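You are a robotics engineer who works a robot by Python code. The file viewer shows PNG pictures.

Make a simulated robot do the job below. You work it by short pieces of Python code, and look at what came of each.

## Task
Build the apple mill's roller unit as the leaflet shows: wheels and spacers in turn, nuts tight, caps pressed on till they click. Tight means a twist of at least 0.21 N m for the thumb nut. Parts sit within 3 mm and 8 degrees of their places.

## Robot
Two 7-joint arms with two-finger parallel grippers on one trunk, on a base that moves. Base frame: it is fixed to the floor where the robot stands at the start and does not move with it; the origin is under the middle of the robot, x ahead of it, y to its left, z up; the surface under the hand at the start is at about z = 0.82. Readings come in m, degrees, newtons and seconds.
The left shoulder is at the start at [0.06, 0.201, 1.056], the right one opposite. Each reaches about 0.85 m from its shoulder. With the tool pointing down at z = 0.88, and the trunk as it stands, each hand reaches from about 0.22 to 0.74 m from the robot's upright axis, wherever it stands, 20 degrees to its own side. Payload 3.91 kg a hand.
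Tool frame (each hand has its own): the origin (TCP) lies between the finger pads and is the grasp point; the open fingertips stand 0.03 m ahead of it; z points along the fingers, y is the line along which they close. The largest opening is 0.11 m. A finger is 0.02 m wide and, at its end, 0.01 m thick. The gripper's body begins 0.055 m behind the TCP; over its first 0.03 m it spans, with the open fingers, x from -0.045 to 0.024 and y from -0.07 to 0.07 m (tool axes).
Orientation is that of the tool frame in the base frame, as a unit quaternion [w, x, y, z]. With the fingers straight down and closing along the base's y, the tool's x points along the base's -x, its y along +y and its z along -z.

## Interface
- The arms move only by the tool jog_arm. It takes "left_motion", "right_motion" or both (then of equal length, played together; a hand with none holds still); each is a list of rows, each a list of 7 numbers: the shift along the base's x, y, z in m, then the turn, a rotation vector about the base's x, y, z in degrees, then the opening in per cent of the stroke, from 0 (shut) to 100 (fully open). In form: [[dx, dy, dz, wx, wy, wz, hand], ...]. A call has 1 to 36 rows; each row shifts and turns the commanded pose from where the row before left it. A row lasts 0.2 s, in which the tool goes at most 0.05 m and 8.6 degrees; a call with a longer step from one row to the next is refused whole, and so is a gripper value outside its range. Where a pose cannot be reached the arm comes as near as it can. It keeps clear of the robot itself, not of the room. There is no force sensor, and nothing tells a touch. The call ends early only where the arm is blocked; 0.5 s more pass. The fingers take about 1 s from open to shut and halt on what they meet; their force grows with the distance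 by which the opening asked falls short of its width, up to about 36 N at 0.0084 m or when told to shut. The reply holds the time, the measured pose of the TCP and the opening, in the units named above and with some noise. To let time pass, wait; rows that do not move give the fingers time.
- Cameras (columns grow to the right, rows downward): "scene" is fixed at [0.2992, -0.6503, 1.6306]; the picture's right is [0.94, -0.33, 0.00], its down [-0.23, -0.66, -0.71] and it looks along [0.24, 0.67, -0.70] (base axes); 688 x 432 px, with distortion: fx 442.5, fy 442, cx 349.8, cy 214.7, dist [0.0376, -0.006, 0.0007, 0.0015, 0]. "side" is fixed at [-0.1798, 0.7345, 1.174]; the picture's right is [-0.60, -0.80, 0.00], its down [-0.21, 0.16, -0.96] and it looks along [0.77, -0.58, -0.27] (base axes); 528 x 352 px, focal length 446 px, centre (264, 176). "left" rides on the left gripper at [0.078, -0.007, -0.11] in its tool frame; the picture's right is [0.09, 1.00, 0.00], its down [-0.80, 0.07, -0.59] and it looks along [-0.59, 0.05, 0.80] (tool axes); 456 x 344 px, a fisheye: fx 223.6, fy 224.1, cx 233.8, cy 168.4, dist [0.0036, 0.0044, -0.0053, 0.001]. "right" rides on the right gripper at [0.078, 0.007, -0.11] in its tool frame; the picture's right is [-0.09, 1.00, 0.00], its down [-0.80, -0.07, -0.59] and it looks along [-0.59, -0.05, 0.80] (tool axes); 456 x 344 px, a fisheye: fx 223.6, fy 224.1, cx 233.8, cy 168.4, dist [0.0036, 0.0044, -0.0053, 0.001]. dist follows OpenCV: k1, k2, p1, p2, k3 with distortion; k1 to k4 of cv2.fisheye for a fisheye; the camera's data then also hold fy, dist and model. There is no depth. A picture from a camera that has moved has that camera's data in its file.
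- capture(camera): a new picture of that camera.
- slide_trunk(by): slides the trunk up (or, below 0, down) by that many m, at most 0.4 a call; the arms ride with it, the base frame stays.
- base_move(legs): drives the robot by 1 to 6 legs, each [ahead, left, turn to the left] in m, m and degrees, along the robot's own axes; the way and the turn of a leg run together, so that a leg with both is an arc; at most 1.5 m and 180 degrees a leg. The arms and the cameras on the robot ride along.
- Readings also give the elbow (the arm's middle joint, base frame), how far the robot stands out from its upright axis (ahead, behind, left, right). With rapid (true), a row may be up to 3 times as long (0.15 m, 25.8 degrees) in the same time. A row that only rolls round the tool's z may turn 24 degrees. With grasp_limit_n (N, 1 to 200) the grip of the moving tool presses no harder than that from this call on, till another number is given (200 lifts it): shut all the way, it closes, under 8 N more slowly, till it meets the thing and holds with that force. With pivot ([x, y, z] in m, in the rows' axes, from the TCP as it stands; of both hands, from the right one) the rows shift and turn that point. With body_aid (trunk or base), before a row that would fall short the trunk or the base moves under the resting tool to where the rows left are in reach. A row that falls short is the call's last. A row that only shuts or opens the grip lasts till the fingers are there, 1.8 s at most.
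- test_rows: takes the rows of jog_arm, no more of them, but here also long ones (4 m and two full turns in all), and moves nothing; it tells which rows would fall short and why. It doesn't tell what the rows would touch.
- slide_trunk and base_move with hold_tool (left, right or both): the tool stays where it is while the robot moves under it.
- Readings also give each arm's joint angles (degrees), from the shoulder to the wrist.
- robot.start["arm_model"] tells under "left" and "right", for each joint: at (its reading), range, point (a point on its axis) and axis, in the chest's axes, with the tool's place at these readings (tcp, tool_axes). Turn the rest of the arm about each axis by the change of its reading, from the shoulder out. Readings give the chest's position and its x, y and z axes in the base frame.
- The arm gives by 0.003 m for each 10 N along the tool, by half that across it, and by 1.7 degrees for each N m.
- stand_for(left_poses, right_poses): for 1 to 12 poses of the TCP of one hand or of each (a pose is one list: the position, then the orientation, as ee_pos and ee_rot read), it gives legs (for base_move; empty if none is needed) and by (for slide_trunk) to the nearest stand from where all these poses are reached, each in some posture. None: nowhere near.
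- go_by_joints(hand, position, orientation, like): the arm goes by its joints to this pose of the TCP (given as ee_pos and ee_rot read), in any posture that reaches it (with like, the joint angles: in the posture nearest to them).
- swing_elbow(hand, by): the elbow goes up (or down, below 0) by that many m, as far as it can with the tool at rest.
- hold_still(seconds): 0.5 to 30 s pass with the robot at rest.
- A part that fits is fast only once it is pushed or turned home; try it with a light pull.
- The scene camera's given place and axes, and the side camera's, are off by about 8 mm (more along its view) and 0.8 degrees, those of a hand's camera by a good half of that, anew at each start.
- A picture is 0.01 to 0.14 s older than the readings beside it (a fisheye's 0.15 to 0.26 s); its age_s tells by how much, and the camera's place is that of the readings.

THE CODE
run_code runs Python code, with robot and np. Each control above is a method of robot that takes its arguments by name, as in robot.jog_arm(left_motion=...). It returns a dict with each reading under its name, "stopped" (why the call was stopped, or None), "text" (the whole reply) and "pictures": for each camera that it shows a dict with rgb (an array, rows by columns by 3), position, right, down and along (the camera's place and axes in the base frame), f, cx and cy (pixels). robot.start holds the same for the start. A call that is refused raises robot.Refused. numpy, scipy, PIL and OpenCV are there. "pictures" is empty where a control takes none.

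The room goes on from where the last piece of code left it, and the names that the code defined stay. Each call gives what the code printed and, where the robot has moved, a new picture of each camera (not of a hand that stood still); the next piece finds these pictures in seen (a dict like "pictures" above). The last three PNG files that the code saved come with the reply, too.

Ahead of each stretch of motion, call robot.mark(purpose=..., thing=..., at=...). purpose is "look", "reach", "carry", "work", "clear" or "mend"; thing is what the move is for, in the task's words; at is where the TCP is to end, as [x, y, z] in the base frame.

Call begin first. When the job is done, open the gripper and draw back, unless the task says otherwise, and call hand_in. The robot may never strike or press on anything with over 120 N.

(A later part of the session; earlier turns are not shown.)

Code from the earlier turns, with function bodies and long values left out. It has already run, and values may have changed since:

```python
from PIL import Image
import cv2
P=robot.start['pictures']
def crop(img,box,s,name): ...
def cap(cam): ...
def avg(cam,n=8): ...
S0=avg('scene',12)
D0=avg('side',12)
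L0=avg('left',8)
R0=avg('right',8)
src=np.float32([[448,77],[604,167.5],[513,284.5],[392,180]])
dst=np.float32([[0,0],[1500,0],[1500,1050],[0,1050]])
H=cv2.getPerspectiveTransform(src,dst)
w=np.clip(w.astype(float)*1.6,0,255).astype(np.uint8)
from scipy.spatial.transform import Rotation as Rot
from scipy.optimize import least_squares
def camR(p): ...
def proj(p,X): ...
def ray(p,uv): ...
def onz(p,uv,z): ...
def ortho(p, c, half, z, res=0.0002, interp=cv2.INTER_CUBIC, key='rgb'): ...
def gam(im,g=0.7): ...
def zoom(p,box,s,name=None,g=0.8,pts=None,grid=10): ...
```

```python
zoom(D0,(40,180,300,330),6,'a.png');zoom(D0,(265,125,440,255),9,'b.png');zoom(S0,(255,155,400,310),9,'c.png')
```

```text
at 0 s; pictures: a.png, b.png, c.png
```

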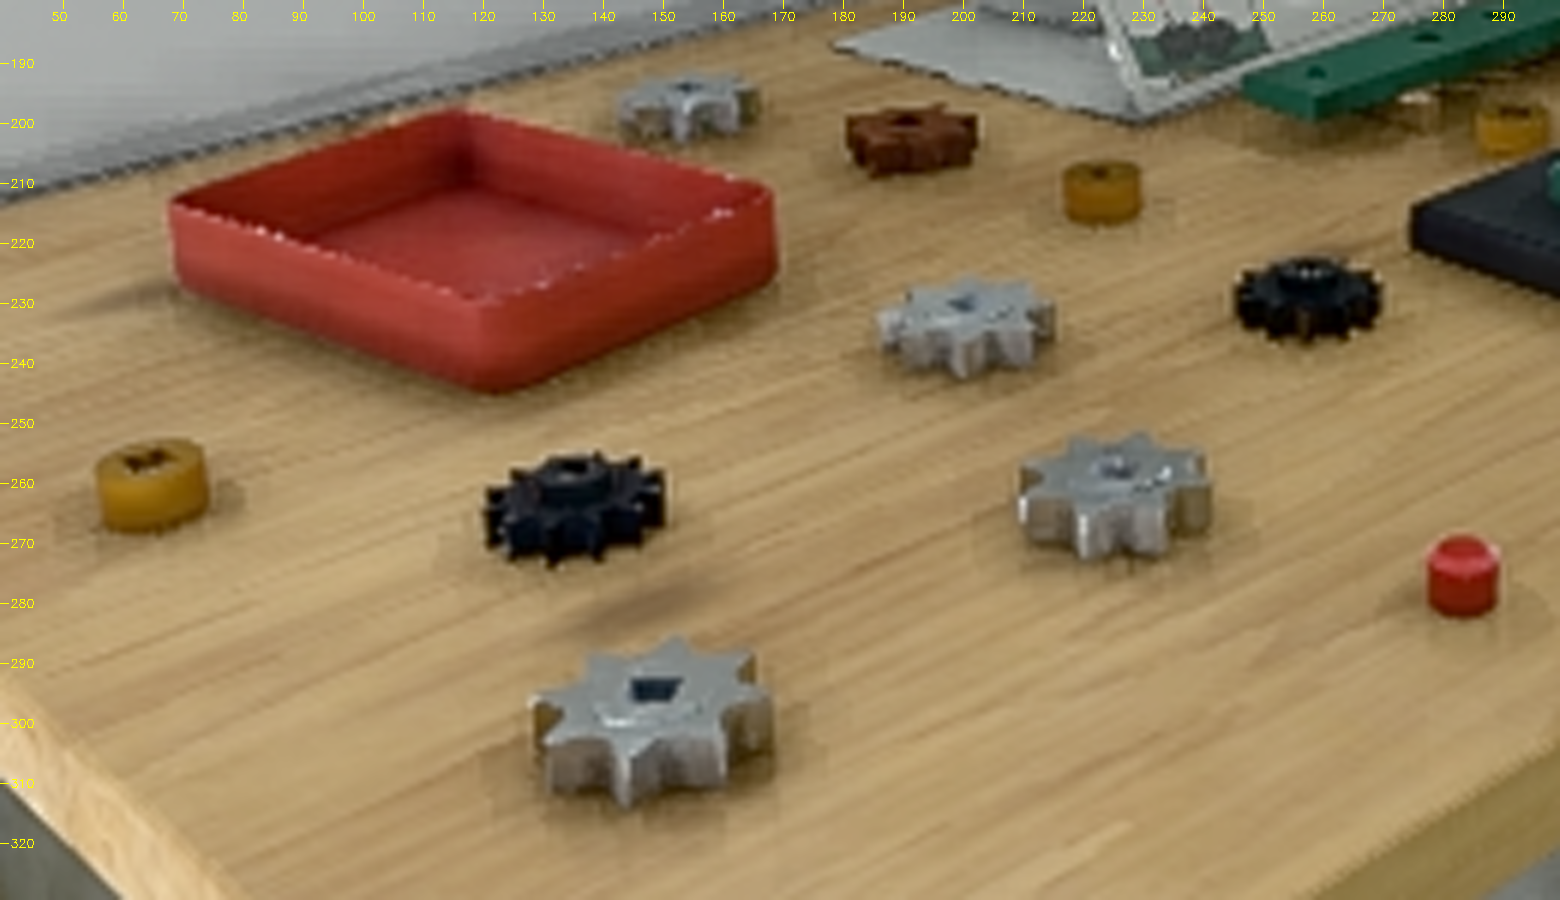

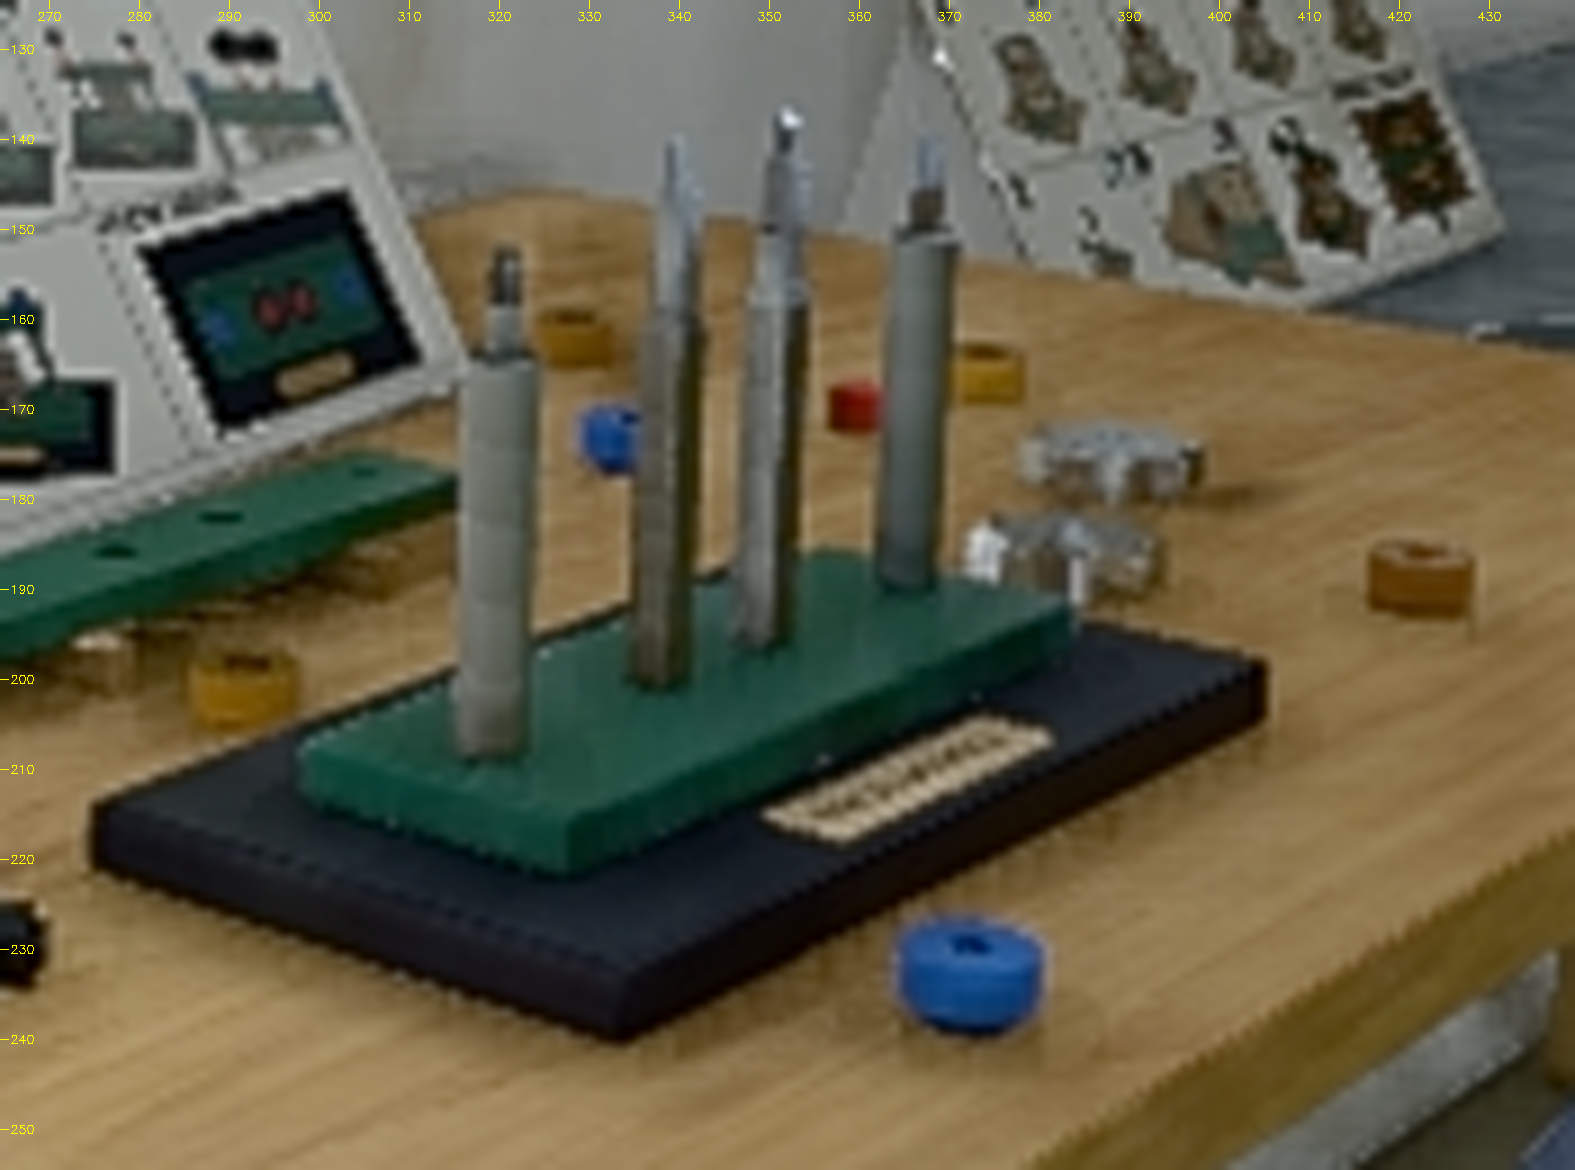

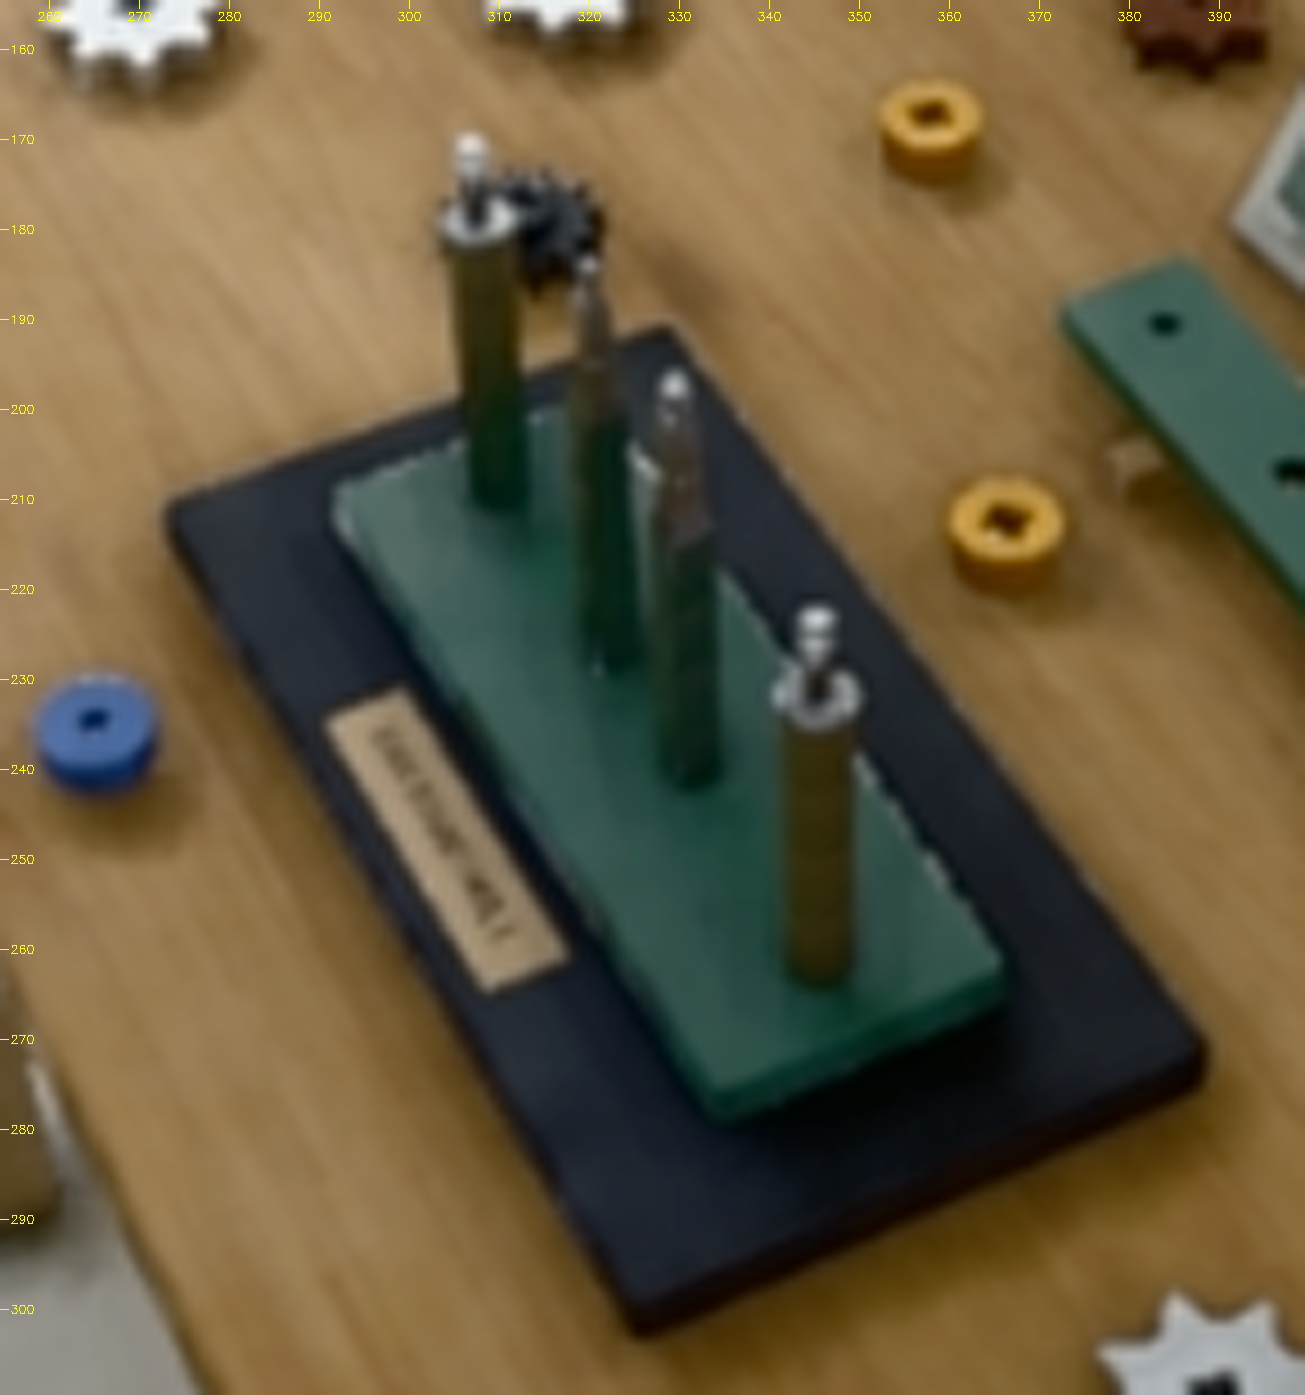

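```python
a=zoom(D0,(225,0,355,100),7);b=zoom(D0,(380,0,480,100),7);Image.fromarray(np.hstack([a,b])).save('a.png')
a=zoom(L0,(90,115,190,225),7,g=.6);b=zoom(L0,(280,115,380,225),7,g=.6);c=zoom(R0,(90,115,190,225),7,g=.6);d=zoom(R0,(280,115,380,225),7,g=.6)
Image.fromarray(np.vstack([np.hstack([a,b]),np.hstack([c,d])])).save('b.png')
zoom(S0,(180,70,270,190),9,'c.png',g=.6)
```

```text
at 0 s; pictures: a.png, b.png, c.png
```

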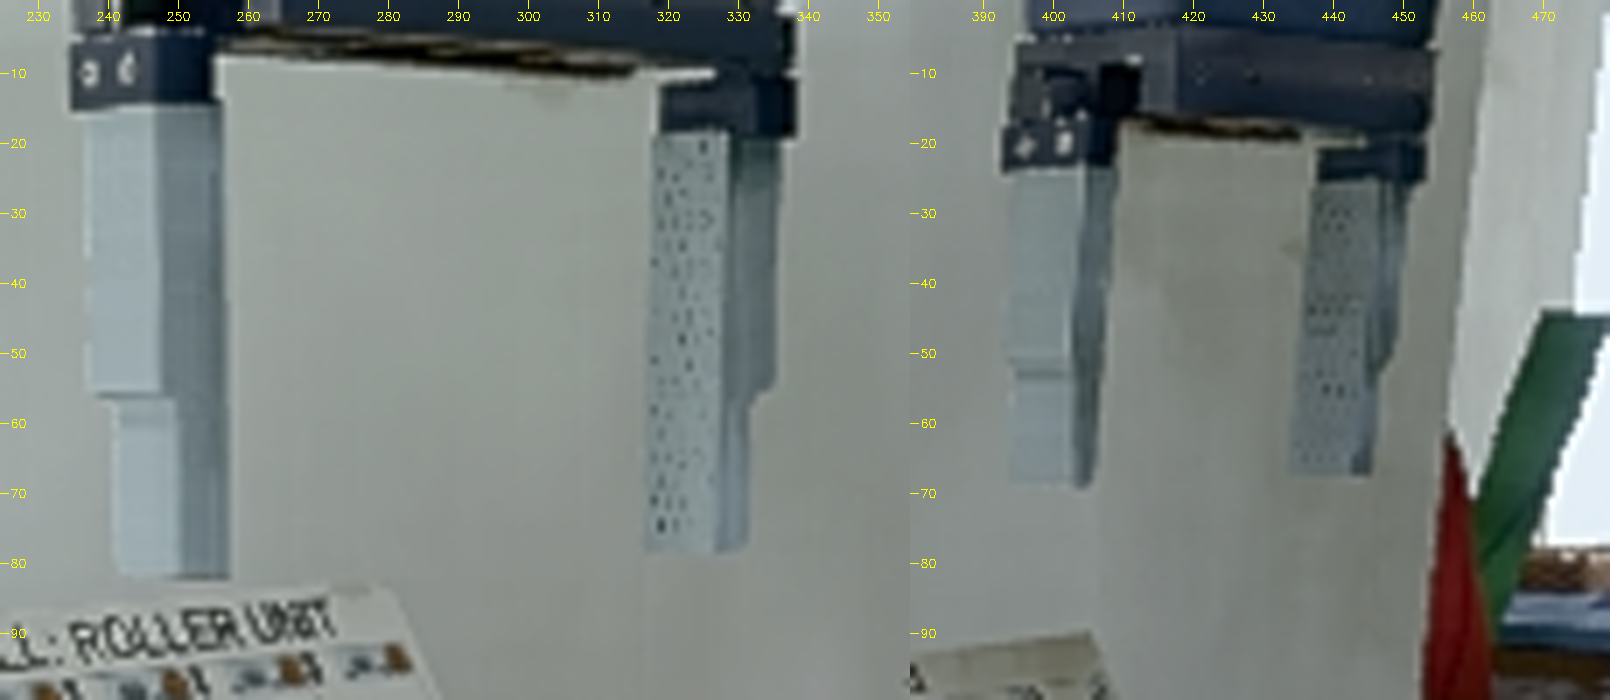

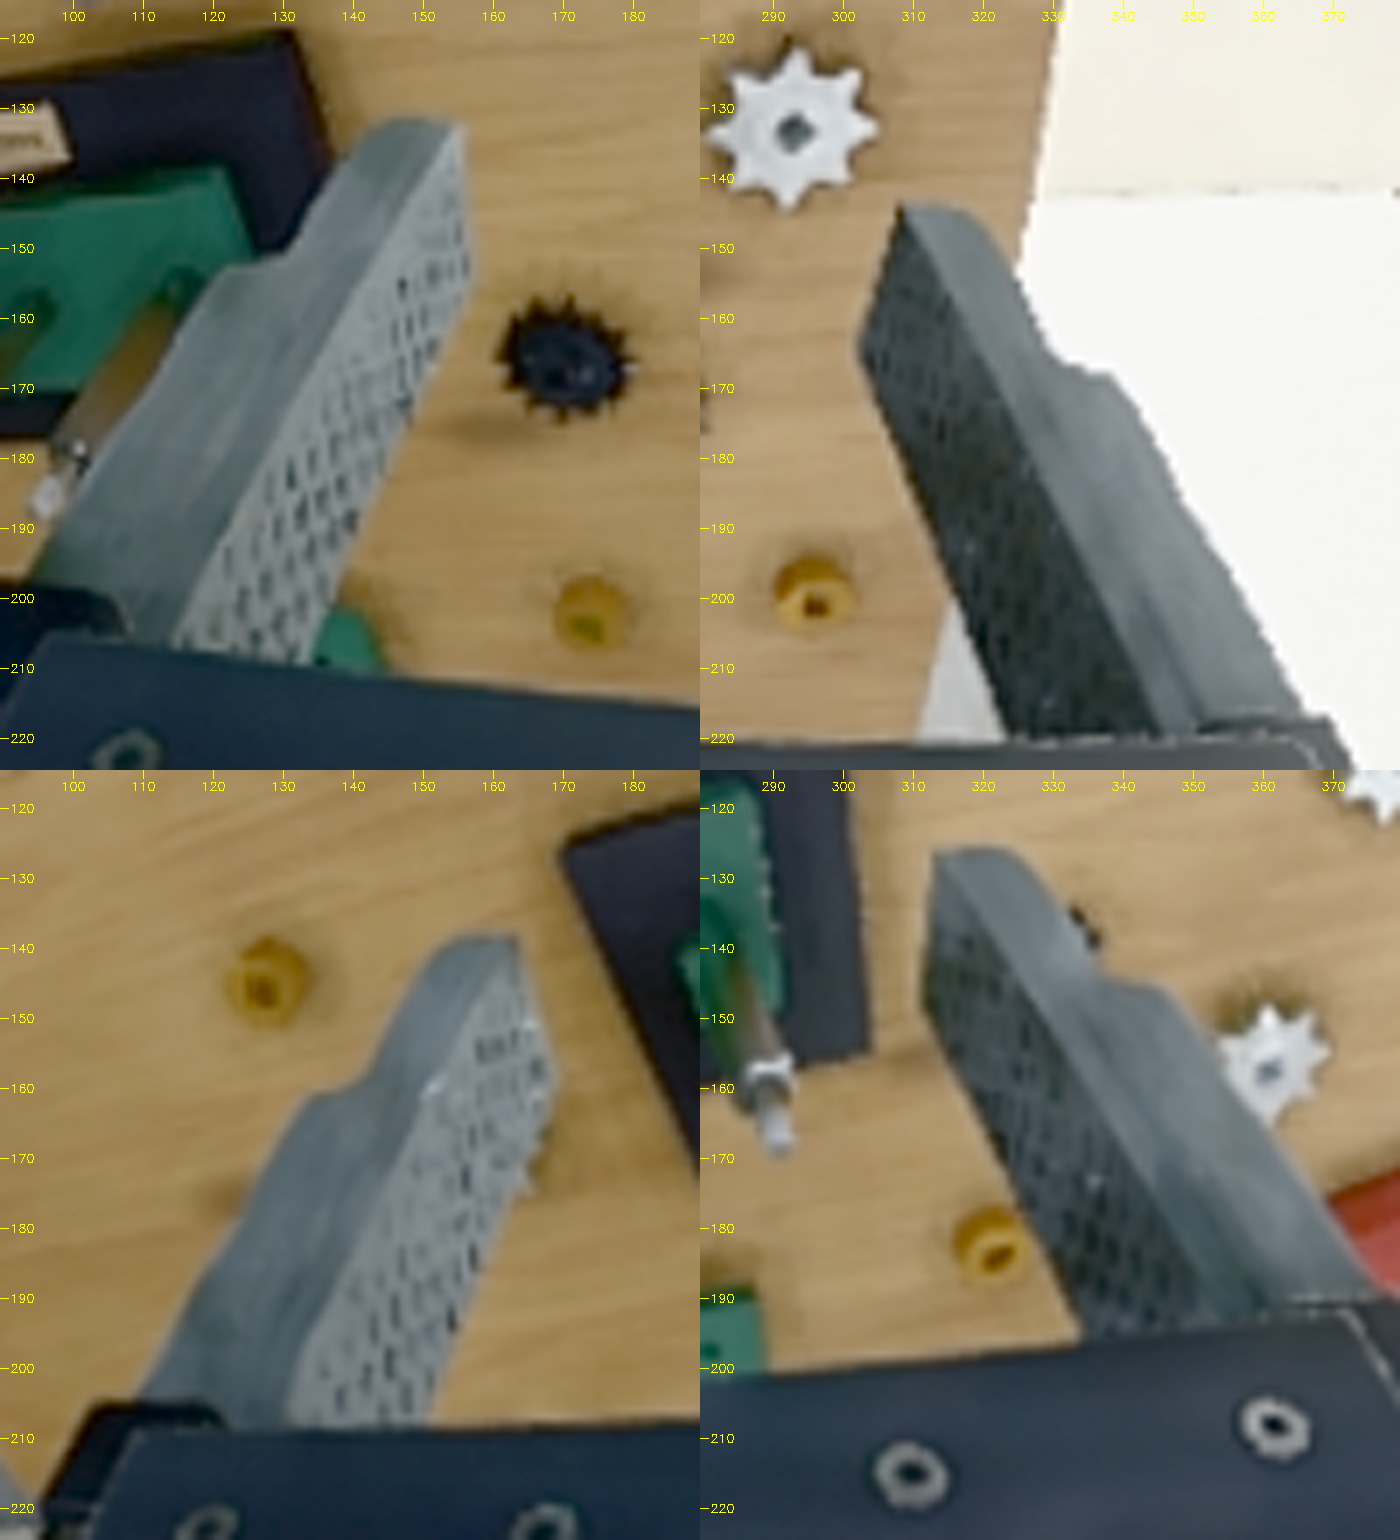

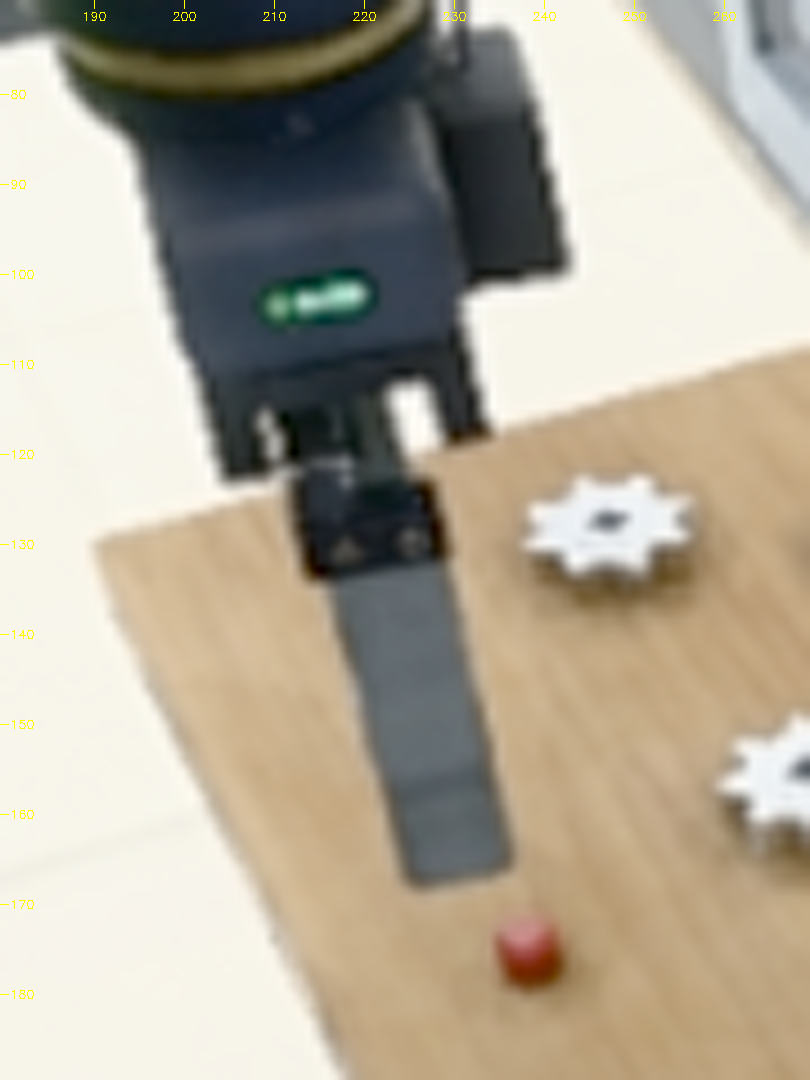

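```python
for c in ('left','right'):
    for i in range(3):
        p=cap(c); print(c,p['position'],p['right'],p['along'],p['age_s'])
r=robot.capture(camera='left'); print(r['text'],r['taken'])
print(L0['position'],R0['position'])
print(repr(robot.start['left_ee_pos']),robot.start['left_ee_rot'])
print([m for m in dir(robot) if not m.startswith('_')])
```

```text
left [0.1759 0.3593 1.2821] [-0.086   0.9963 -0.0001] [ 0.5918  0.051  -0.8044] 0.214
left [0.1759 0.3593 1.2821] [-0.086   0.9963 -0.0001] [ 0.5918  0.051  -0.8044] 0.214
left [0.1759 0.3593 1.2821] [-0.086   0.9963 -0.0001] [ 0.5918  0.051  -0.8044] 0.214
right [0.2309 0.0192 1.2876] [ 0.0887  0.996  -0.0013] [ 0.5914 -0.0538 -0.8046] 0.194
right [0.2309 0.0192 1.2876] [ 0.0887  0.996  -0.0013] [ 0.5914 -0.0538 -0.8046] 0.194
right [0.2309 0.0192 1.2876] [ 0.0887  0.996  -0.0013] [ 0.5914 -0.0538 -0.8046] 0.194
taken 
[0.1759 0.3593 1.2821] [0.2309 0.0192 1.2876]
[0.2531, 0.3674, 1.1728] [0.0, 0.001, 1.0, 0.0]
['Refused', 'start']
at 0 s; pictures: none, as the robot has not moved
```

```python
print(np.abs(cap('left')['rgb'].astype(int)-cap('left')['rgb']).mean())
def o2uv(p,c,r): return proj(p,[0.87-r*0.0008,0.63-c*0.0008,0.832])
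OB=[]
V={'S0':S0,'D0':D0,'L0':L0,'R0':R0}
for k,c in zip(V,('scene','side','left','right')): V[k]['cam']=c
raw=dict(W1=dict(S=(43,597),L=(143,594),R=(136,601)),W2=dict(S=(252,551),L=(340,550),R=(331,557)),W3=dict(S=(289,376),L=(377,379),R=(365,387)),
W4=dict(S=(322,10)),W5=dict(S=(1020,397),L=(1078,390)),W6=dict(S=(1148,320),L=(1202,313)),
Sp1=dict(L=(64,324),R=(54,339)),Sp2=dict(S=(430,267),L=(510,268),R=(496,283)),Sp3=dict(S=(657,321),R=(710,331)),Sp4=dict(S=(1102,497),L=(1160,488),R=(1134,494)),
Sp5=dict(S=(1227,189),L=(1286,180)),Sp6=dict(S=(1131,21),L=(1190,20)),N1=dict(S=(643,650),L=(716,641),R=(700,648)),N2=dict(S=(1003,174),L=(1068,168)),
C1=dict(S=(322,680),L=(399,672),R=(392,681)),C2=dict(S=(1136,195),L=(1190,190)),G1=dict(S=(78,432),L=(183,433),R=(174,440)),G2=dict(L=(510,436)),
PL=dict(S=(386,445),L=(831,315),R=(619,365)),SL=dict(S=(473,424),L=(994,263),R=(739,320)),SR=dict(S=(547,412),L=(1086,246),R=(825,309)),PR=dict(S=(681,403),L=(1178,257),R=(945,311)),
La=dict(S=(664,548),L=(743,540),R=(725,547)),Lb=dict(S=(798,528),L=(874,518),R=(851,527)),Lc=dict(S=(803,557),L=(877,548),R=(853,556)),Ld=dict(S=(670,577),L=(747,569),R=(728,576)),
H1=dict(S=(577,227),R=(645,236)),H2=dict(S=(668,214),R=(731,222)),H3=dict(S=(728,205)),H4=dict(S=(819,193)),RW=dict(S=(390,137)))
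for n,d in raw.items():
    for k,cr in d.items(): OB.append((k+'0',n,o2uv(V[k+'0'],*cr),0.5))
def za(x,y): return np.array([40+x/6-.5,180+y/6-.5])
def zb(x,y): return np.array([265+x/9-.5,125+y/9-.5])
for n,uv in dict(W1=za(655,689),W2=za(1116,470),W3=za(962,303),W4=za(688,88),RW=za(908,121),Sp1=za(147,461),Sp2=za(1101,173),G1=za(573,464),G2=za(1308,265),C1=za(1463,552),H1=za(1316,73),
  H2=zb(116,551),H3=zb(220,516),H4=zb(365,471),Sp3=zb(245,662),N1=zb(970,942),Sp4=zb(1421,551),Sp5=zb(988,351),Sp6=zb(575,316),W6=zb(1113,437),PL=zb(506,252),SL=zb(678,142),SR=zb(787,112),PR=zb(930,141),
  La=zb(760,817),Lb=zb(990,715),Lc=zb(1058,738),Ld=zb(838,843)).items(): OB.append(('D0',n,uv,0.5))
OB.append(('S0','Sp1',np.array([200+434/4-.5,80+99/4-.5]),0.5))
# tool poses of hand views
MNT={'left':(np.array([0.078,-0.007,-0.11]),),'right':(np.array([0.078,0.007,-0.11]),)}
Rdown=np.diag([-1.,1,-1])
def q2R(q): return Rot.from_quat([q[1],q[2],q[3],q[0]]).as_matrix()
RM={'left':camR(L0)@q2R(robot.start['left_ee_rot']),'right':camR(R0)@q2R(robot.start['right_ee_rot'])}
print(RM)
```

```text
4.062264126886985
{'left': array([[ 0.088 ,  0.9961,  0.0001],
       [-0.8013,  0.0708, -0.594 ],
       [-0.5917,  0.0522,  0.8044]]), 'right': array([[-0.0887,  0.9961,  0.0013],
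       [-0.8015, -0.0706, -0.5938],
       [-0.5914, -0.0538,  0.8046]])}
at 0 s; pictures: none, as the robot has not moved
```

```python
def orthon(R):
    U,_,Vt=np.linalg.svd(R); return U@Vt
RM={'left':orthon(np.array([[0.0880,0.9961,0.],[-0.8014,0.0708,-0.5939],[-0.5916,0.0523,0.8045]])),
    'right':orthon(np.array([[-0.0880,0.9961,0.],[-0.8014,-0.0708,-0.5939],[-0.5916,-0.0523,0.8045]]))}
TM={'left':np.array([0.078,-0.007,-0.11]),'right':np.array([0.078,0.007,-0.11])}
def toolpose(p):
    R=camR(p).T@RM[p['cam']]; return p['position']-R@TM[p['cam']],R
CAL={c:np.zeros(6) for c in ('scene','side','left','right')}
def cor(p,cal=None):
    d=(cal or CAL)[p['cam']]; R=camR(p); q=dict(p)
    q['position']=p['position']+R.T@d[:3]
    q['right'],q['down'],q['along']=Rot.from_rotvec(d[3:]).as_matrix()@R
    return q
FO=[] # view, hand view, tool point, uv, sigma
for v,h,pt,uv in [('L0','L0',(.01,-.055,.03),(155.5,132)),('L0','L0',(-.01,-.055,.03),(157.8,153)),('L0','L0',(.01,.055,.03),(308,143.7)),('L0','L0',(-.01,.055,.03),(301.8,164.5)),
 ('R0','R0',(.01,-.055,.03),(163.3,138.2)),('R0','R0',(-.01,-.055,.03),(169.7,158.5)),('R0','R0',(.01,.055,.03),(312.7,126)),('R0','R0',(-.01,.055,.03),(310.8,146.5)),
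 ('D0','L0',(-.01,-.055,.03),(316.5,78.3)),('D0','L0',(.01,-.055,.03),(326.8,78.6)),('D0','L0',(.01,.055,.03),(257.3,82)),
 ('D0','R0',(-.01,-.055,.03),(433.5,67.3)),('D0','R0',(.01,-.055,.03),(442.3,67.3)),('D0','R0',(.01,.055,.03),(405.3,69)),
 ('S0','R0',(.01,-.063,.03),(224.7,168.3)),('S0','R0',(-.01,-.063,.03),(236.7,166.3))]:
    FO.append((v,h,np.array(pt),np.array(uv),0.8))
def tri(obs):
    A=np.zeros((3,3));b=np.zeros(3)
    for p,uv in obs:
        d=ray(p,uv);M=np.eye(3)-np.outer(d,d);A+=M;b+=M@p['position']
    return np.linalg.solve(A,b)
names=sorted({o[1] for o in OB})
PT={n:tri([(V[o[0]],o[2]) for o in OB if o[1]==n]) for n in names}
cams=list(CAL)
def unpack(x): return {c:x[6*i:6*i+6] for i,c in enumerate(cams)},{n:x[24+3*i:27+3*i] for i,n in enumerate(names)}
groups=[['W1','W2','W3','W4','W5','W6','RW'],['Sp%d'%i for i in range(1,7)],['N1','N2'],['C1','C2'],['G1','G2'],['PL','PR'],['La','Lb','Lc','Ld'],['H1','H2','H3','H4']]
def res(x):
    cal,pt=unpack(x); C={k:cor(v,cal) for k,v in V.items()}; r=[]
    for v,n,uv,s in OB: r+=list((proj(C[v],pt[n])-uv)/s)
    for v,h,tp,uv,s in FO:
        t,R=toolpose(V[h]); r+=list((proj(C[v],t+R@tp)-uv)/s)
    for c in cams:
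        k=1 if c in('scene','side') else .55
        r+=list(cal[c]/(k*np.array([.006,.006,.01,.012,.012,.012])))
    for g in groups:
        z=np.array([pt[n][2] for n in g]); r+=list((z-z.mean())/0.0005)
    return np.array(r)
s=least_squares(res,np.r_[np.zeros(24),np.concatenate([PT[n] for n in names])],loss='soft_l1',x_scale=0.01)
CAL,PT=unpack(s.x)
for c in cams: print(c,CAL[c][:3]*1000,np.degrees(CAL[c][3:]))
for n in names: print(n,PT[n],[(o[0],np.round(proj(cor(V[o[0]]),PT[n])-o[2],1).tolist()) for o in OB if o[1]==n])
for v,h,tp,uv,s_ in FO:
    t,R=toolpose(V[h]); print(v,h,tp,proj(cor(V[v]),t+R@tp)-uv)
```

```text
scene [5.1089 5.1922 4.4634] [ 1.3517 -0.1304  0.1724]
side [ 0.623  -0.4573  4.3855] [-0.276  -0.1404 -0.2562]
left [ 0.8914 -5.9199 -0.2772] [ 0.1309 -0.225  -0.0963]
right [-2.9607 -1.0015 -3.7476] [ 0.1453  0.1827 -0.1946]
C1 [0.3255 0.313  0.8341] [('S0', [-0.2, -0.4]), ('L0', [-0.4, -0.5]), ('R0', [-0.1, 0.4]), ('D0', [-0.2, 0.1])]
C2 [ 0.7053 -0.308   0.8341] [('S0', [0.0, -0.0]), ('L0', [-0.0, -0.1])]
G1 [0.5147 0.4847 0.8384] [('S0', [0.4, -0.0]), ('L0', [0.1, 0.6]), ('R0', [0.6, -0.3]), ('D0', [0.3, 0.1])]
G2 [0.5103 0.2277 0.8385] [('L0', [0.0, 0.2]), ('D0', [0.1, 0.2])]
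H1 [0.6694 0.1069 0.8456] [('S0', [-0.1, 0.1]), ('R0', [0.0, -0.0]), ('D0', [-0.1, -0.3])]
H2 [0.6802 0.0394 0.8456] [('S0', [-0.1, 0.1]), ('R0', [-0.0, 0.0]), ('D0', [-0.1, -0.1])]
H3 [ 0.6876 -0.0057  0.8457] [('S0', [-0.0, 0.1]), ('D0', [-0.1, 0.1])]
H4 [ 0.698  -0.0733  0.8457] [('S0', [0.0, -0.1]), ('D0', [0.1, 0.1])]
La [0.4274 0.0468 0.8403] [('S0', [0.2, 0.4]), ('L0', [-0.1, 0.2]), ('R0', [0.5, -0.3]), ('D0', [0.1, -0.0])]
Lb [ 0.4429 -0.0539  0.8404] [('S0', [0.1, 0.3]), ('L0', [-0.0, -0.3]), ('R0', [0.0, -0.2]), ('D0', [-0.5, -0.0])]
Lc [ 0.4208 -0.0558  0.8402] [('S0', [-0.1, -0.2]), ('L0', [0.3, 0.1]), ('R0', [-0.1, 0.1]), ('D0', [0.3, -0.1])]
Ld [0.405  0.0439 0.8401] [('S0', [0.0, -0.0]), ('L0', [0.0, 0.2]), ('R0', [0.2, -0.0]), ('D0', [0.3, -0.2])]
N1 [0.3489 0.0661 0.8383] [('S0', [-0.0, 0.0]), ('L0', [-0.3, -0.1]), ('R0', [0.0, 0.1]), ('D0', [-0.2, 0.1])]
N2 [ 0.7182 -0.2078  0.8382] [('S0', [0.0, -0.1]), ('L0', [-0.1, -0.1])]
PL [0.4687 0.0958 0.9766] [('S0', [-0.3, 0.6]), ('L0', [-0.5, 0.2]), ('R0', [0.5, 0.3]), ('D0', [-0.0, 0.0])]
PR [ 0.4973 -0.0851  0.9768] [('S0', [-0.0, 0.2]), ('L0', [0.4, -0.2]), ('R0', [-0.0, 0.2]), ('D0', [0.0, 0.0])]
RW [0.7416 0.2566 0.8355] [('S0', [0.0, 0.1]), ('D0', [-0.0, 0.1])]
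SL [0.4795 0.028  0.992 ] [('S0', [0.1, -0.2]), ('L0', [0.0, 0.1]), ('R0', [0.0, -0.0]), ('D0', [0.3, 0.3])]
SR [ 0.4864 -0.0173  0.9926] [('S0', [-0.2, -0.1]), ('L0', [-0.0, -0.2]), ('R0', [-0.0, 0.8]), ('D0', [0.1, 0.5])]
Sp1 [0.5992 0.5797 0.8356] [('L0', [0.4, -0.6]), ('R0', [-0.3, 0.2]), ('D0', [0.0, -0.2]), ('S0', [0.1, -0.0])]
Sp2 [0.6427 0.2277 0.8356] [('S0', [-0.0, -0.1]), ('L0', [0.2, -0.4]), ('R0', [-0.2, 0.2]), ('D0', [0.0, -0.2])]
Sp3 [0.6028 0.057  0.8356] [('S0', [-0.0, 0.0]), ('R0', [-0.1, -0.1]), ('D0', [-0.1, -0.1])]
Sp4 [ 0.4697 -0.2818  0.8356] [('S0', [0.2, -0.2]), ('L0', [0.0, -0.1]), ('R0', [-0.4, -0.4]), ('D0', [-0.1, 0.1])]
Sp5 [ 0.7098 -0.3792  0.8357] [('S0', [-0.0, 0.1]), ('L0', [0.0, -0.2]), ('D0', [-0.2, -0.1])]
Sp6 [ 0.8391 -0.3053  0.8356] [('S0', [-0.1, 0.2]), ('L0', [0.3, 0.3]), ('D0', [-0.0, -0.2])]
W1 [0.3883 0.5153 0.8356] [('S0', [-0.1, 0.0]), ('L0', [-0.4, 0.2]), ('R0', [-0.1, -0.2]), ('D0', [-0.2, 0.2])]
W2 [0.4232 0.3607 0.8354] [('S0', [-0.3, 0.2]), ('L0', [-0.0, 0.3]), ('R0', [0.0, -0.1]), ('D0', [-0.1, -0.1])]
W3 [0.5589 0.3331 0.8354] [('S0', [0.2, -0.1]), ('L0', [0.6, 0.5]), ('R0', [0.0, -0.2]), ('D0', [0.6, 0.1])]
W4 [0.8381 0.3076 0.8354] [('S0', [-0.0, -0.1]), ('D0', [0.0, -0.1])]
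W5 [ 0.5468 -0.2189  0.8354] [('S0', [0.1, -0.1]), ('L0', [-0.1, -0.1])]
W6 [ 0.6075 -0.3176  0.8354] [('S0', [0.0, -0.1]), ('L0', [-0.4, -0.1]), ('D0', [-0.1, 0.1])]
L0 L0 [ 0.01  -0.055  0.03 ] [ 0.1236 -0.9616]
L0 L0 [-0.01  -0.055  0.03 ] [0.3704 1.6244]
L0 L0 [0.01  0.055 0.03 ] [ 0.0847 -1.0967]
L0 L0 [-0.01   0.055  0.03 ] [-0.4668  0.3023]
R0 R0 [ 0.01  -0.055  0.03 ] [ 0.1661 -1.4091]
R0 R0 [-0.01  -0.055  0.03 ] [0.1659 0.3935]
R0 R0 [0.01  0.055 0.03 ] [-0.3004 -1.2067]
R0 R0 [-0.01   0.055  0.03 ] [-0.6842  1.622 ]
D0 L0 [-0.01  -0.055  0.03 ] [-0.8625 -0.4646]
D0 L0 [ 0.01  -0.055  0.03 ] [-0.448  -0.1524]
D0 L0 [0.01  0.055 0.03 ] [ 0.4404 -0.165 ]
D0 R0 [-0.01  -0.055  0.03 ] [-0.7631 -0.1398]
D0 R0 [ 0.01  -0.055  0.03 ] [0.1347 0.0846]
D0 R0 [0.01  0.055 0.03 ] [ 0.6761 -0.1779]
S0 R0 [ 0.01  -0.063  0.03 ] [-0.0048  0.1802]
S0 R0 [-0.01  -0.063  0.03 ] [ 0.1407 -0.3528]
at 0 s; pictures: none, as the robot has not moved
```

```python
def planeview(p,o,u,v,ur,vr,res,interp=cv2.INTER_CUBIC):
    us=np.arange(ur[0],ur[1]+res/2,res); vs=np.arange(vr[1],vr[0]-res/2,-res)
    U,W=np.meshgrid(us,vs); X=np.asarray(o)+U[...,None]*np.asarray(u)+W[...,None]*np.asarray(v)
    uv=proj(p,X).astype(np.float32); return cv2.remap(p['rgb'],uv[...,0],uv[...,1],interp)
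def upright(p,xy,zr=(0.845,1.0),hw=0.02,res=0.00015,g=.7):
    d=np.r_[xy[:2],0]-np.r_[p['position'][:2],0]; d/=np.linalg.norm(d); u=np.cross(d,[0,0,1])
    im=gam(planeview(p,[xy[0],xy[1],0],u,[0,0,1],(-hw,hw),zr,res),g).copy()
    for z in np.arange(np.ceil(zr[0]*100)/100,zr[1],0.01):
        y=int((zr[1]-z)/res); cv2.line(im,(0,y),(10,y),(255,255,0),1); cv2.putText(im,'%.0f'%(z*1000),(12,y+4),0,.4,(255,255,0),1)
    for k in np.arange(-.015,.0151,.005):
        x=int((k+hw)/res); cv2.line(im,(x,0),(x,10),(255,255,0),1)
    return im
D0=avg('side',30);D0['cam']='side';V['D0']=D0
S0=avg('scene',30);S0['cam']='scene';V['S0']=S0
Image.fromarray(np.hstack([upright(cor(D0),PT[n]) for n in('PL','SL','SR','PR')])).save('a.png')
Image.fromarray(np.hstack([upright(cor(R0),PT[n]) for n in('PL','SL','SR','PR')])).save('b.png')
a=zoom(D0,(300,150,528,352),4,g=.6,grid=20); b=zoom(S0,(60,180,340,432),3,g=.6,grid=20)
H=max(a.shape[0],b.shape[0]);pad=lambda m:np.pad(m,((0,H-m.shape[0]),(0,0),(0,0)))
Image.fromarray(np.hstack([pad(a),pad(b)])).save('c.png')
def Ryaw(y): return Rot.from_euler('z',y,degrees=True).as_matrix()@Rdown
def R2q(R):
    q=Rot.from_matrix(R).as_quat(); return [float(q[3]),float(q[0]),float(q[1]),float(q[2])]
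def pose(xy,z,y=0): return [float(xy[0]),float(xy[1]),z]+R2q(Ryaw(y))
LP=[pose(PT[n],0.853,20) for n in('W1','W4','Sp1','C1','N1')]+[pose(PT['SL'],1.06,-60),pose(PT['SR'],0.94,-60)]
RP=[pose(PT[n],0.853,0) for n in('Sp6','Sp5','Sp4','N2')]+[pose(PT['SL'],1.06,70),pose(PT['SR'],0.94,70)]
print(robot.stand_for(left_poses=LP,right_poses=RP))
```

```text
{'stopped': None, 'text': 'legs: None\nby: None', 'legs': None, 'by': None, 'pictures': {}}
at 0 s; pictures: scene, side, a.png, b.png, c.png
```

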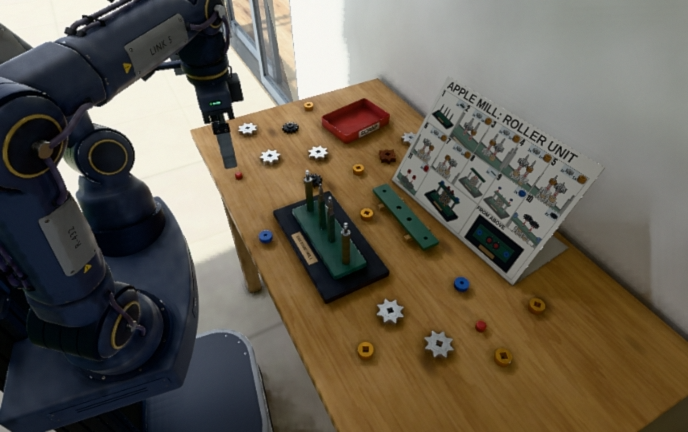

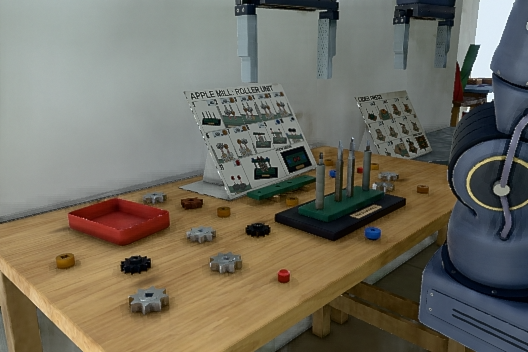

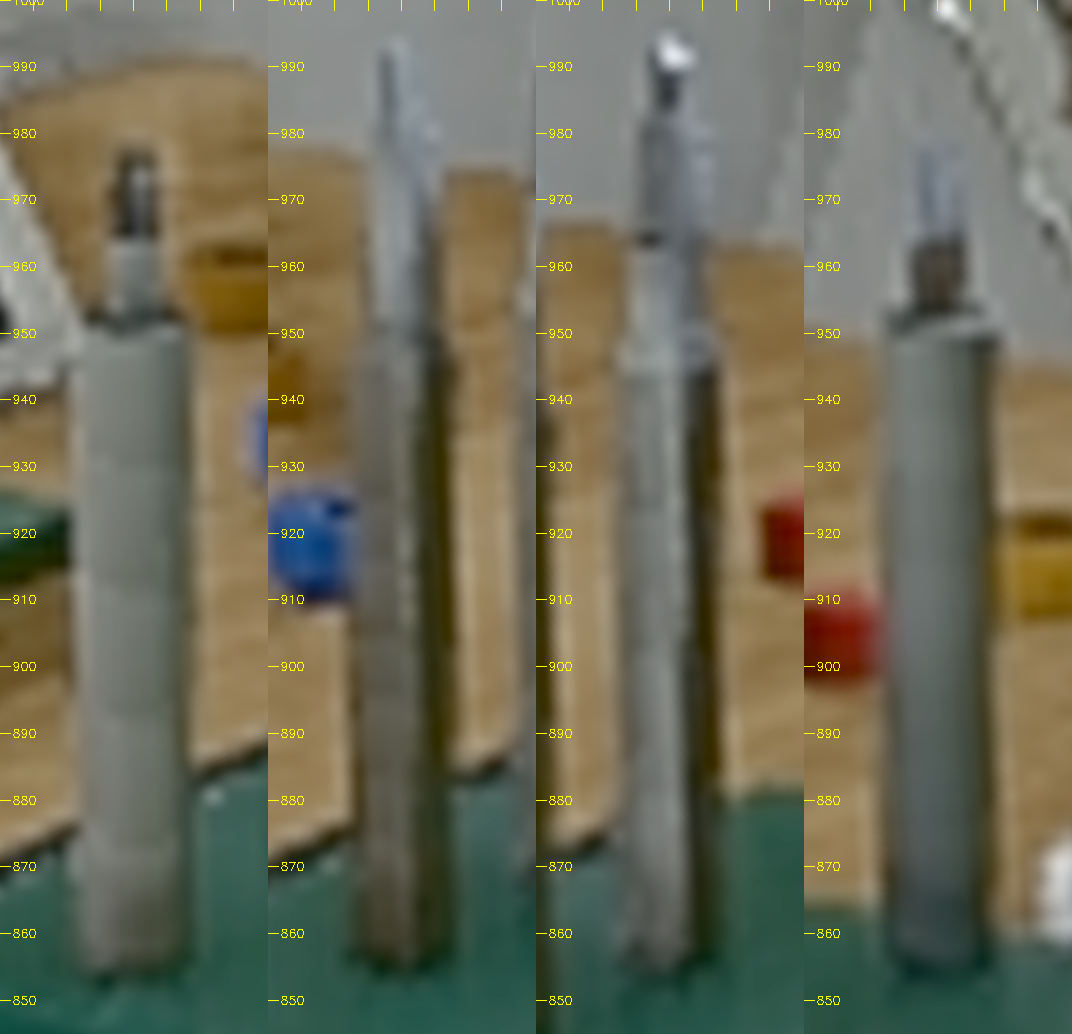

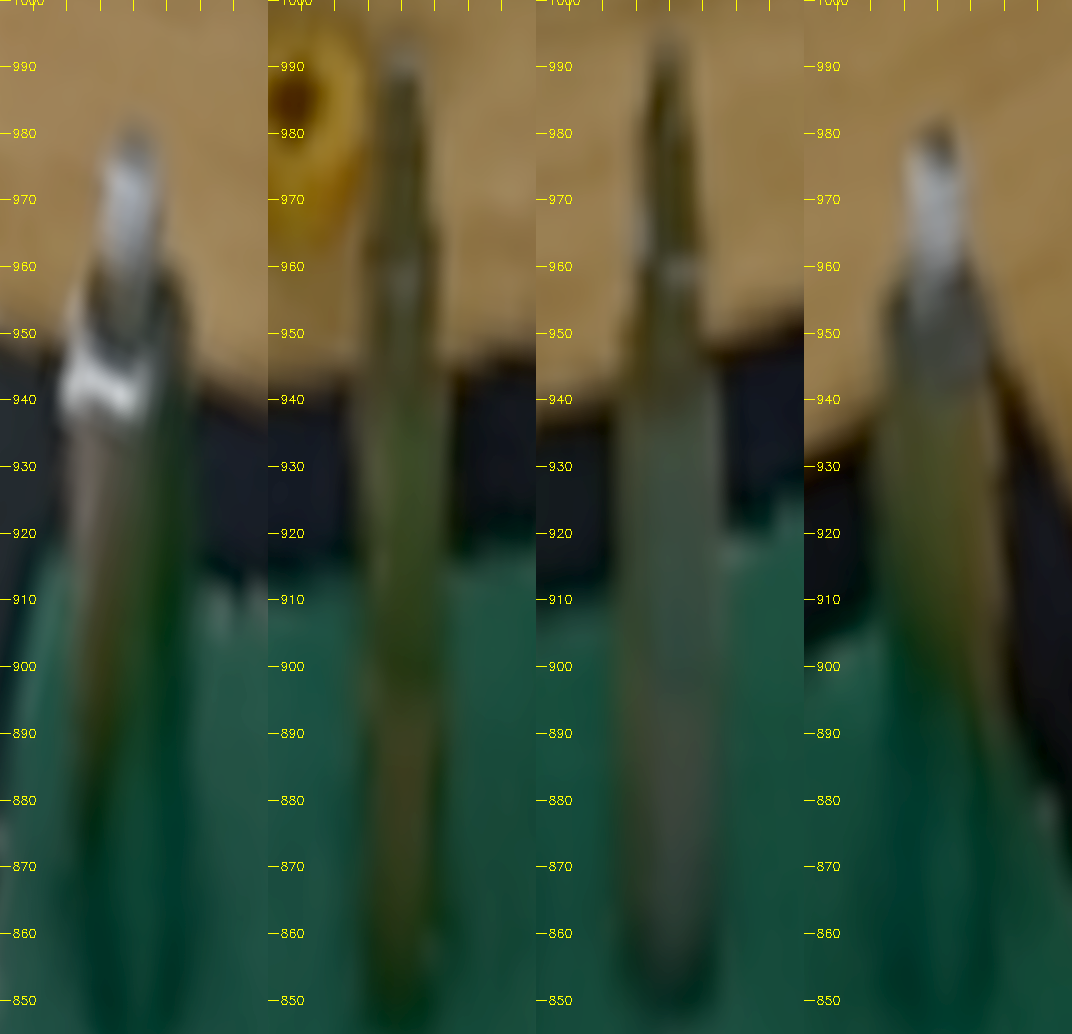

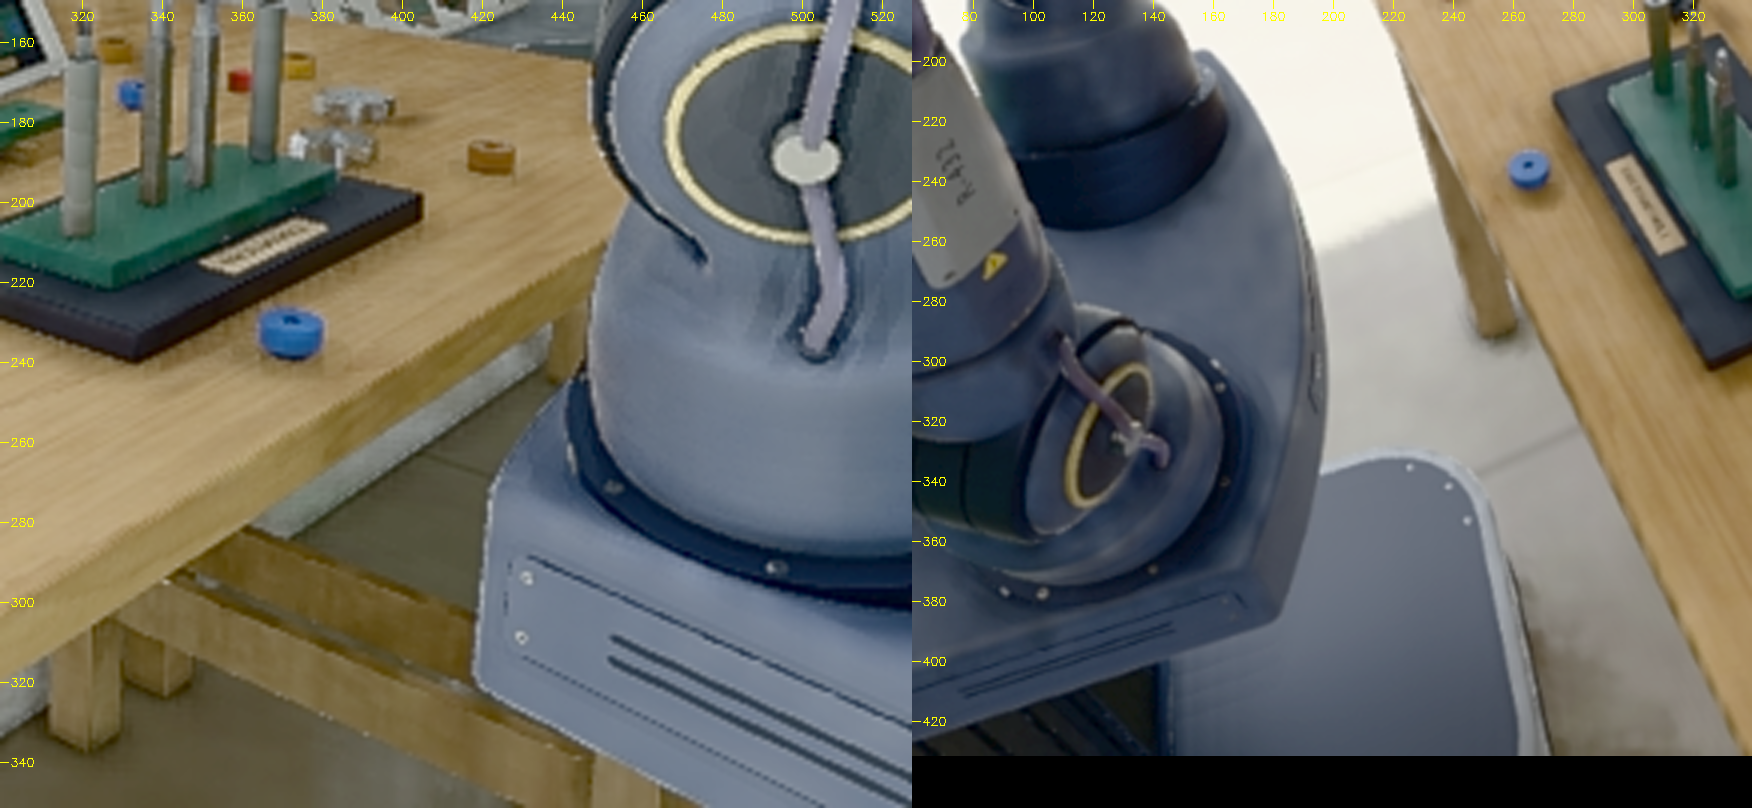

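```python
cS,cD,cL,cR=[cor(V[k]) for k in('S0','D0','L0','R0')]
def mir(p):
    q=dict(p); return q
def tri_rays(rs):
    A=np.zeros((3,3));b=np.zeros(3)
    for o,d in rs:
        M=np.eye(3)-np.outer(d,d);A+=M;b+=M@o
    return np.linalg.solve(A,b)
M=np.array([1,-1,1])
print('torso top corner',tri_rays([(cS['position']*M,ray(cS,[177,368])*M),(cD['position'],ray(cD,[423,271]))]),tri([(cS,[160,197]),(cD,[423,271])]))
print('torso low corner',tri_rays([(cS['position']*M,ray(cS,[183,386])*M),(cD['position'],ray(cD,[418.5,321]))]))
for z in (0.78,0.82,0.86): print('front bulge',z,onz(cS,[198.5,300],z),onz(cS,[193,260],z))
print('table edge',[onz(cR,uv,0.8205) for uv in ([150,90.5],[255,61],[323,47.5],[444,43])],[onz(cS,uv,0.8205) for uv in ([190,130],[335,430],[379,78],[687,341])])
for a,b in [([448,77],[184.3,91.3]),([604,167.5],[280.5,84]),([392,180],[230,200])]: print('leaflet',tri([(cS,a),(cD,b)]))
print('leaflet',onz(cS,[513,284.5],0.822),onz(cS,[568,247],0.822))
print('table z',onz(cS,[190,130],0.8205),tri([(cS,[190,130]),(cL,[335.5,64]),(cR,[444,43])]))
print('base front',[onz(cS,[255,350],z) for z in (0.1,0.2,0.3)],[onz(cR,[230,29],z) for z in (0.1,0.2,0.3)])
a=gam(ortho(cS,(0.55,0.05),(0.42,0.62),0.8355,0.0008)); Image.fromarray(a).save('a.png')
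Image.fromarray(np.vstack([np.hstack([gam(ortho(cS,PT[n],0.04,PT[n][2],0.00032)) for n in row]) for row in (['W1','W2','W3','W4','W5','W6'],['Sp1','Sp2','Sp3','Sp4','Sp5','Sp6'],['RW','G1','N1','N2','C1','C2'])])).save('b.png')
```

```text
torso top corner [0.1371 0.2245 0.8828] [0.1346 0.2236 0.8856]
torso low corner [0.1316 0.2258 0.8098]
front bulge 0.78 [ 0.1732 -0.0232  0.78  ] [0.173 0.096 0.78 ]
front bulge 0.82 [ 0.1794 -0.0531  0.82  ] [0.1792 0.0605 0.82  ]
front bulge 0.86 [ 0.1856 -0.0829  0.86  ] [0.1854 0.025  0.86  ]
table edge [array([ 0.3418, -0.1832,  0.8205]), array([0.3062, 0.0519, 0.8205]), array([0.2785, 0.1985, 0.8205]), array([0.215 , 0.5756, 0.8205])] [array([0.2228, 0.5808, 0.8205]), array([ 0.3709, -0.3957,  0.8205]), array([0.8913, 0.6849, 0.8205]), array([ 1.0705, -0.4616,  0.8205])]
leaflet [0.8593 0.1988 1.0818]
leaflet [ 0.969  -0.2032  1.0804]
leaflet [0.7169 0.1614 0.8221]
leaflet [ 0.8294 -0.2403  0.822 ] [ 1.0107 -0.191   0.822 ]
table z [0.2228 0.5808 0.8205] [0.2181 0.5854 0.8149]
base front [array([0.2397, 0.1947, 0.1   ]), array([0.2439, 0.1391, 0.2   ]), array([0.2481, 0.0835, 0.3   ])] [array([ 0.2462, -0.0065,  0.1   ]), array([ 0.2447, -0.0045,  0.2   ]), array([ 0.2431, -0.0026,  0.3   ])]
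at 0 s; pictures: a.png, b.png
```

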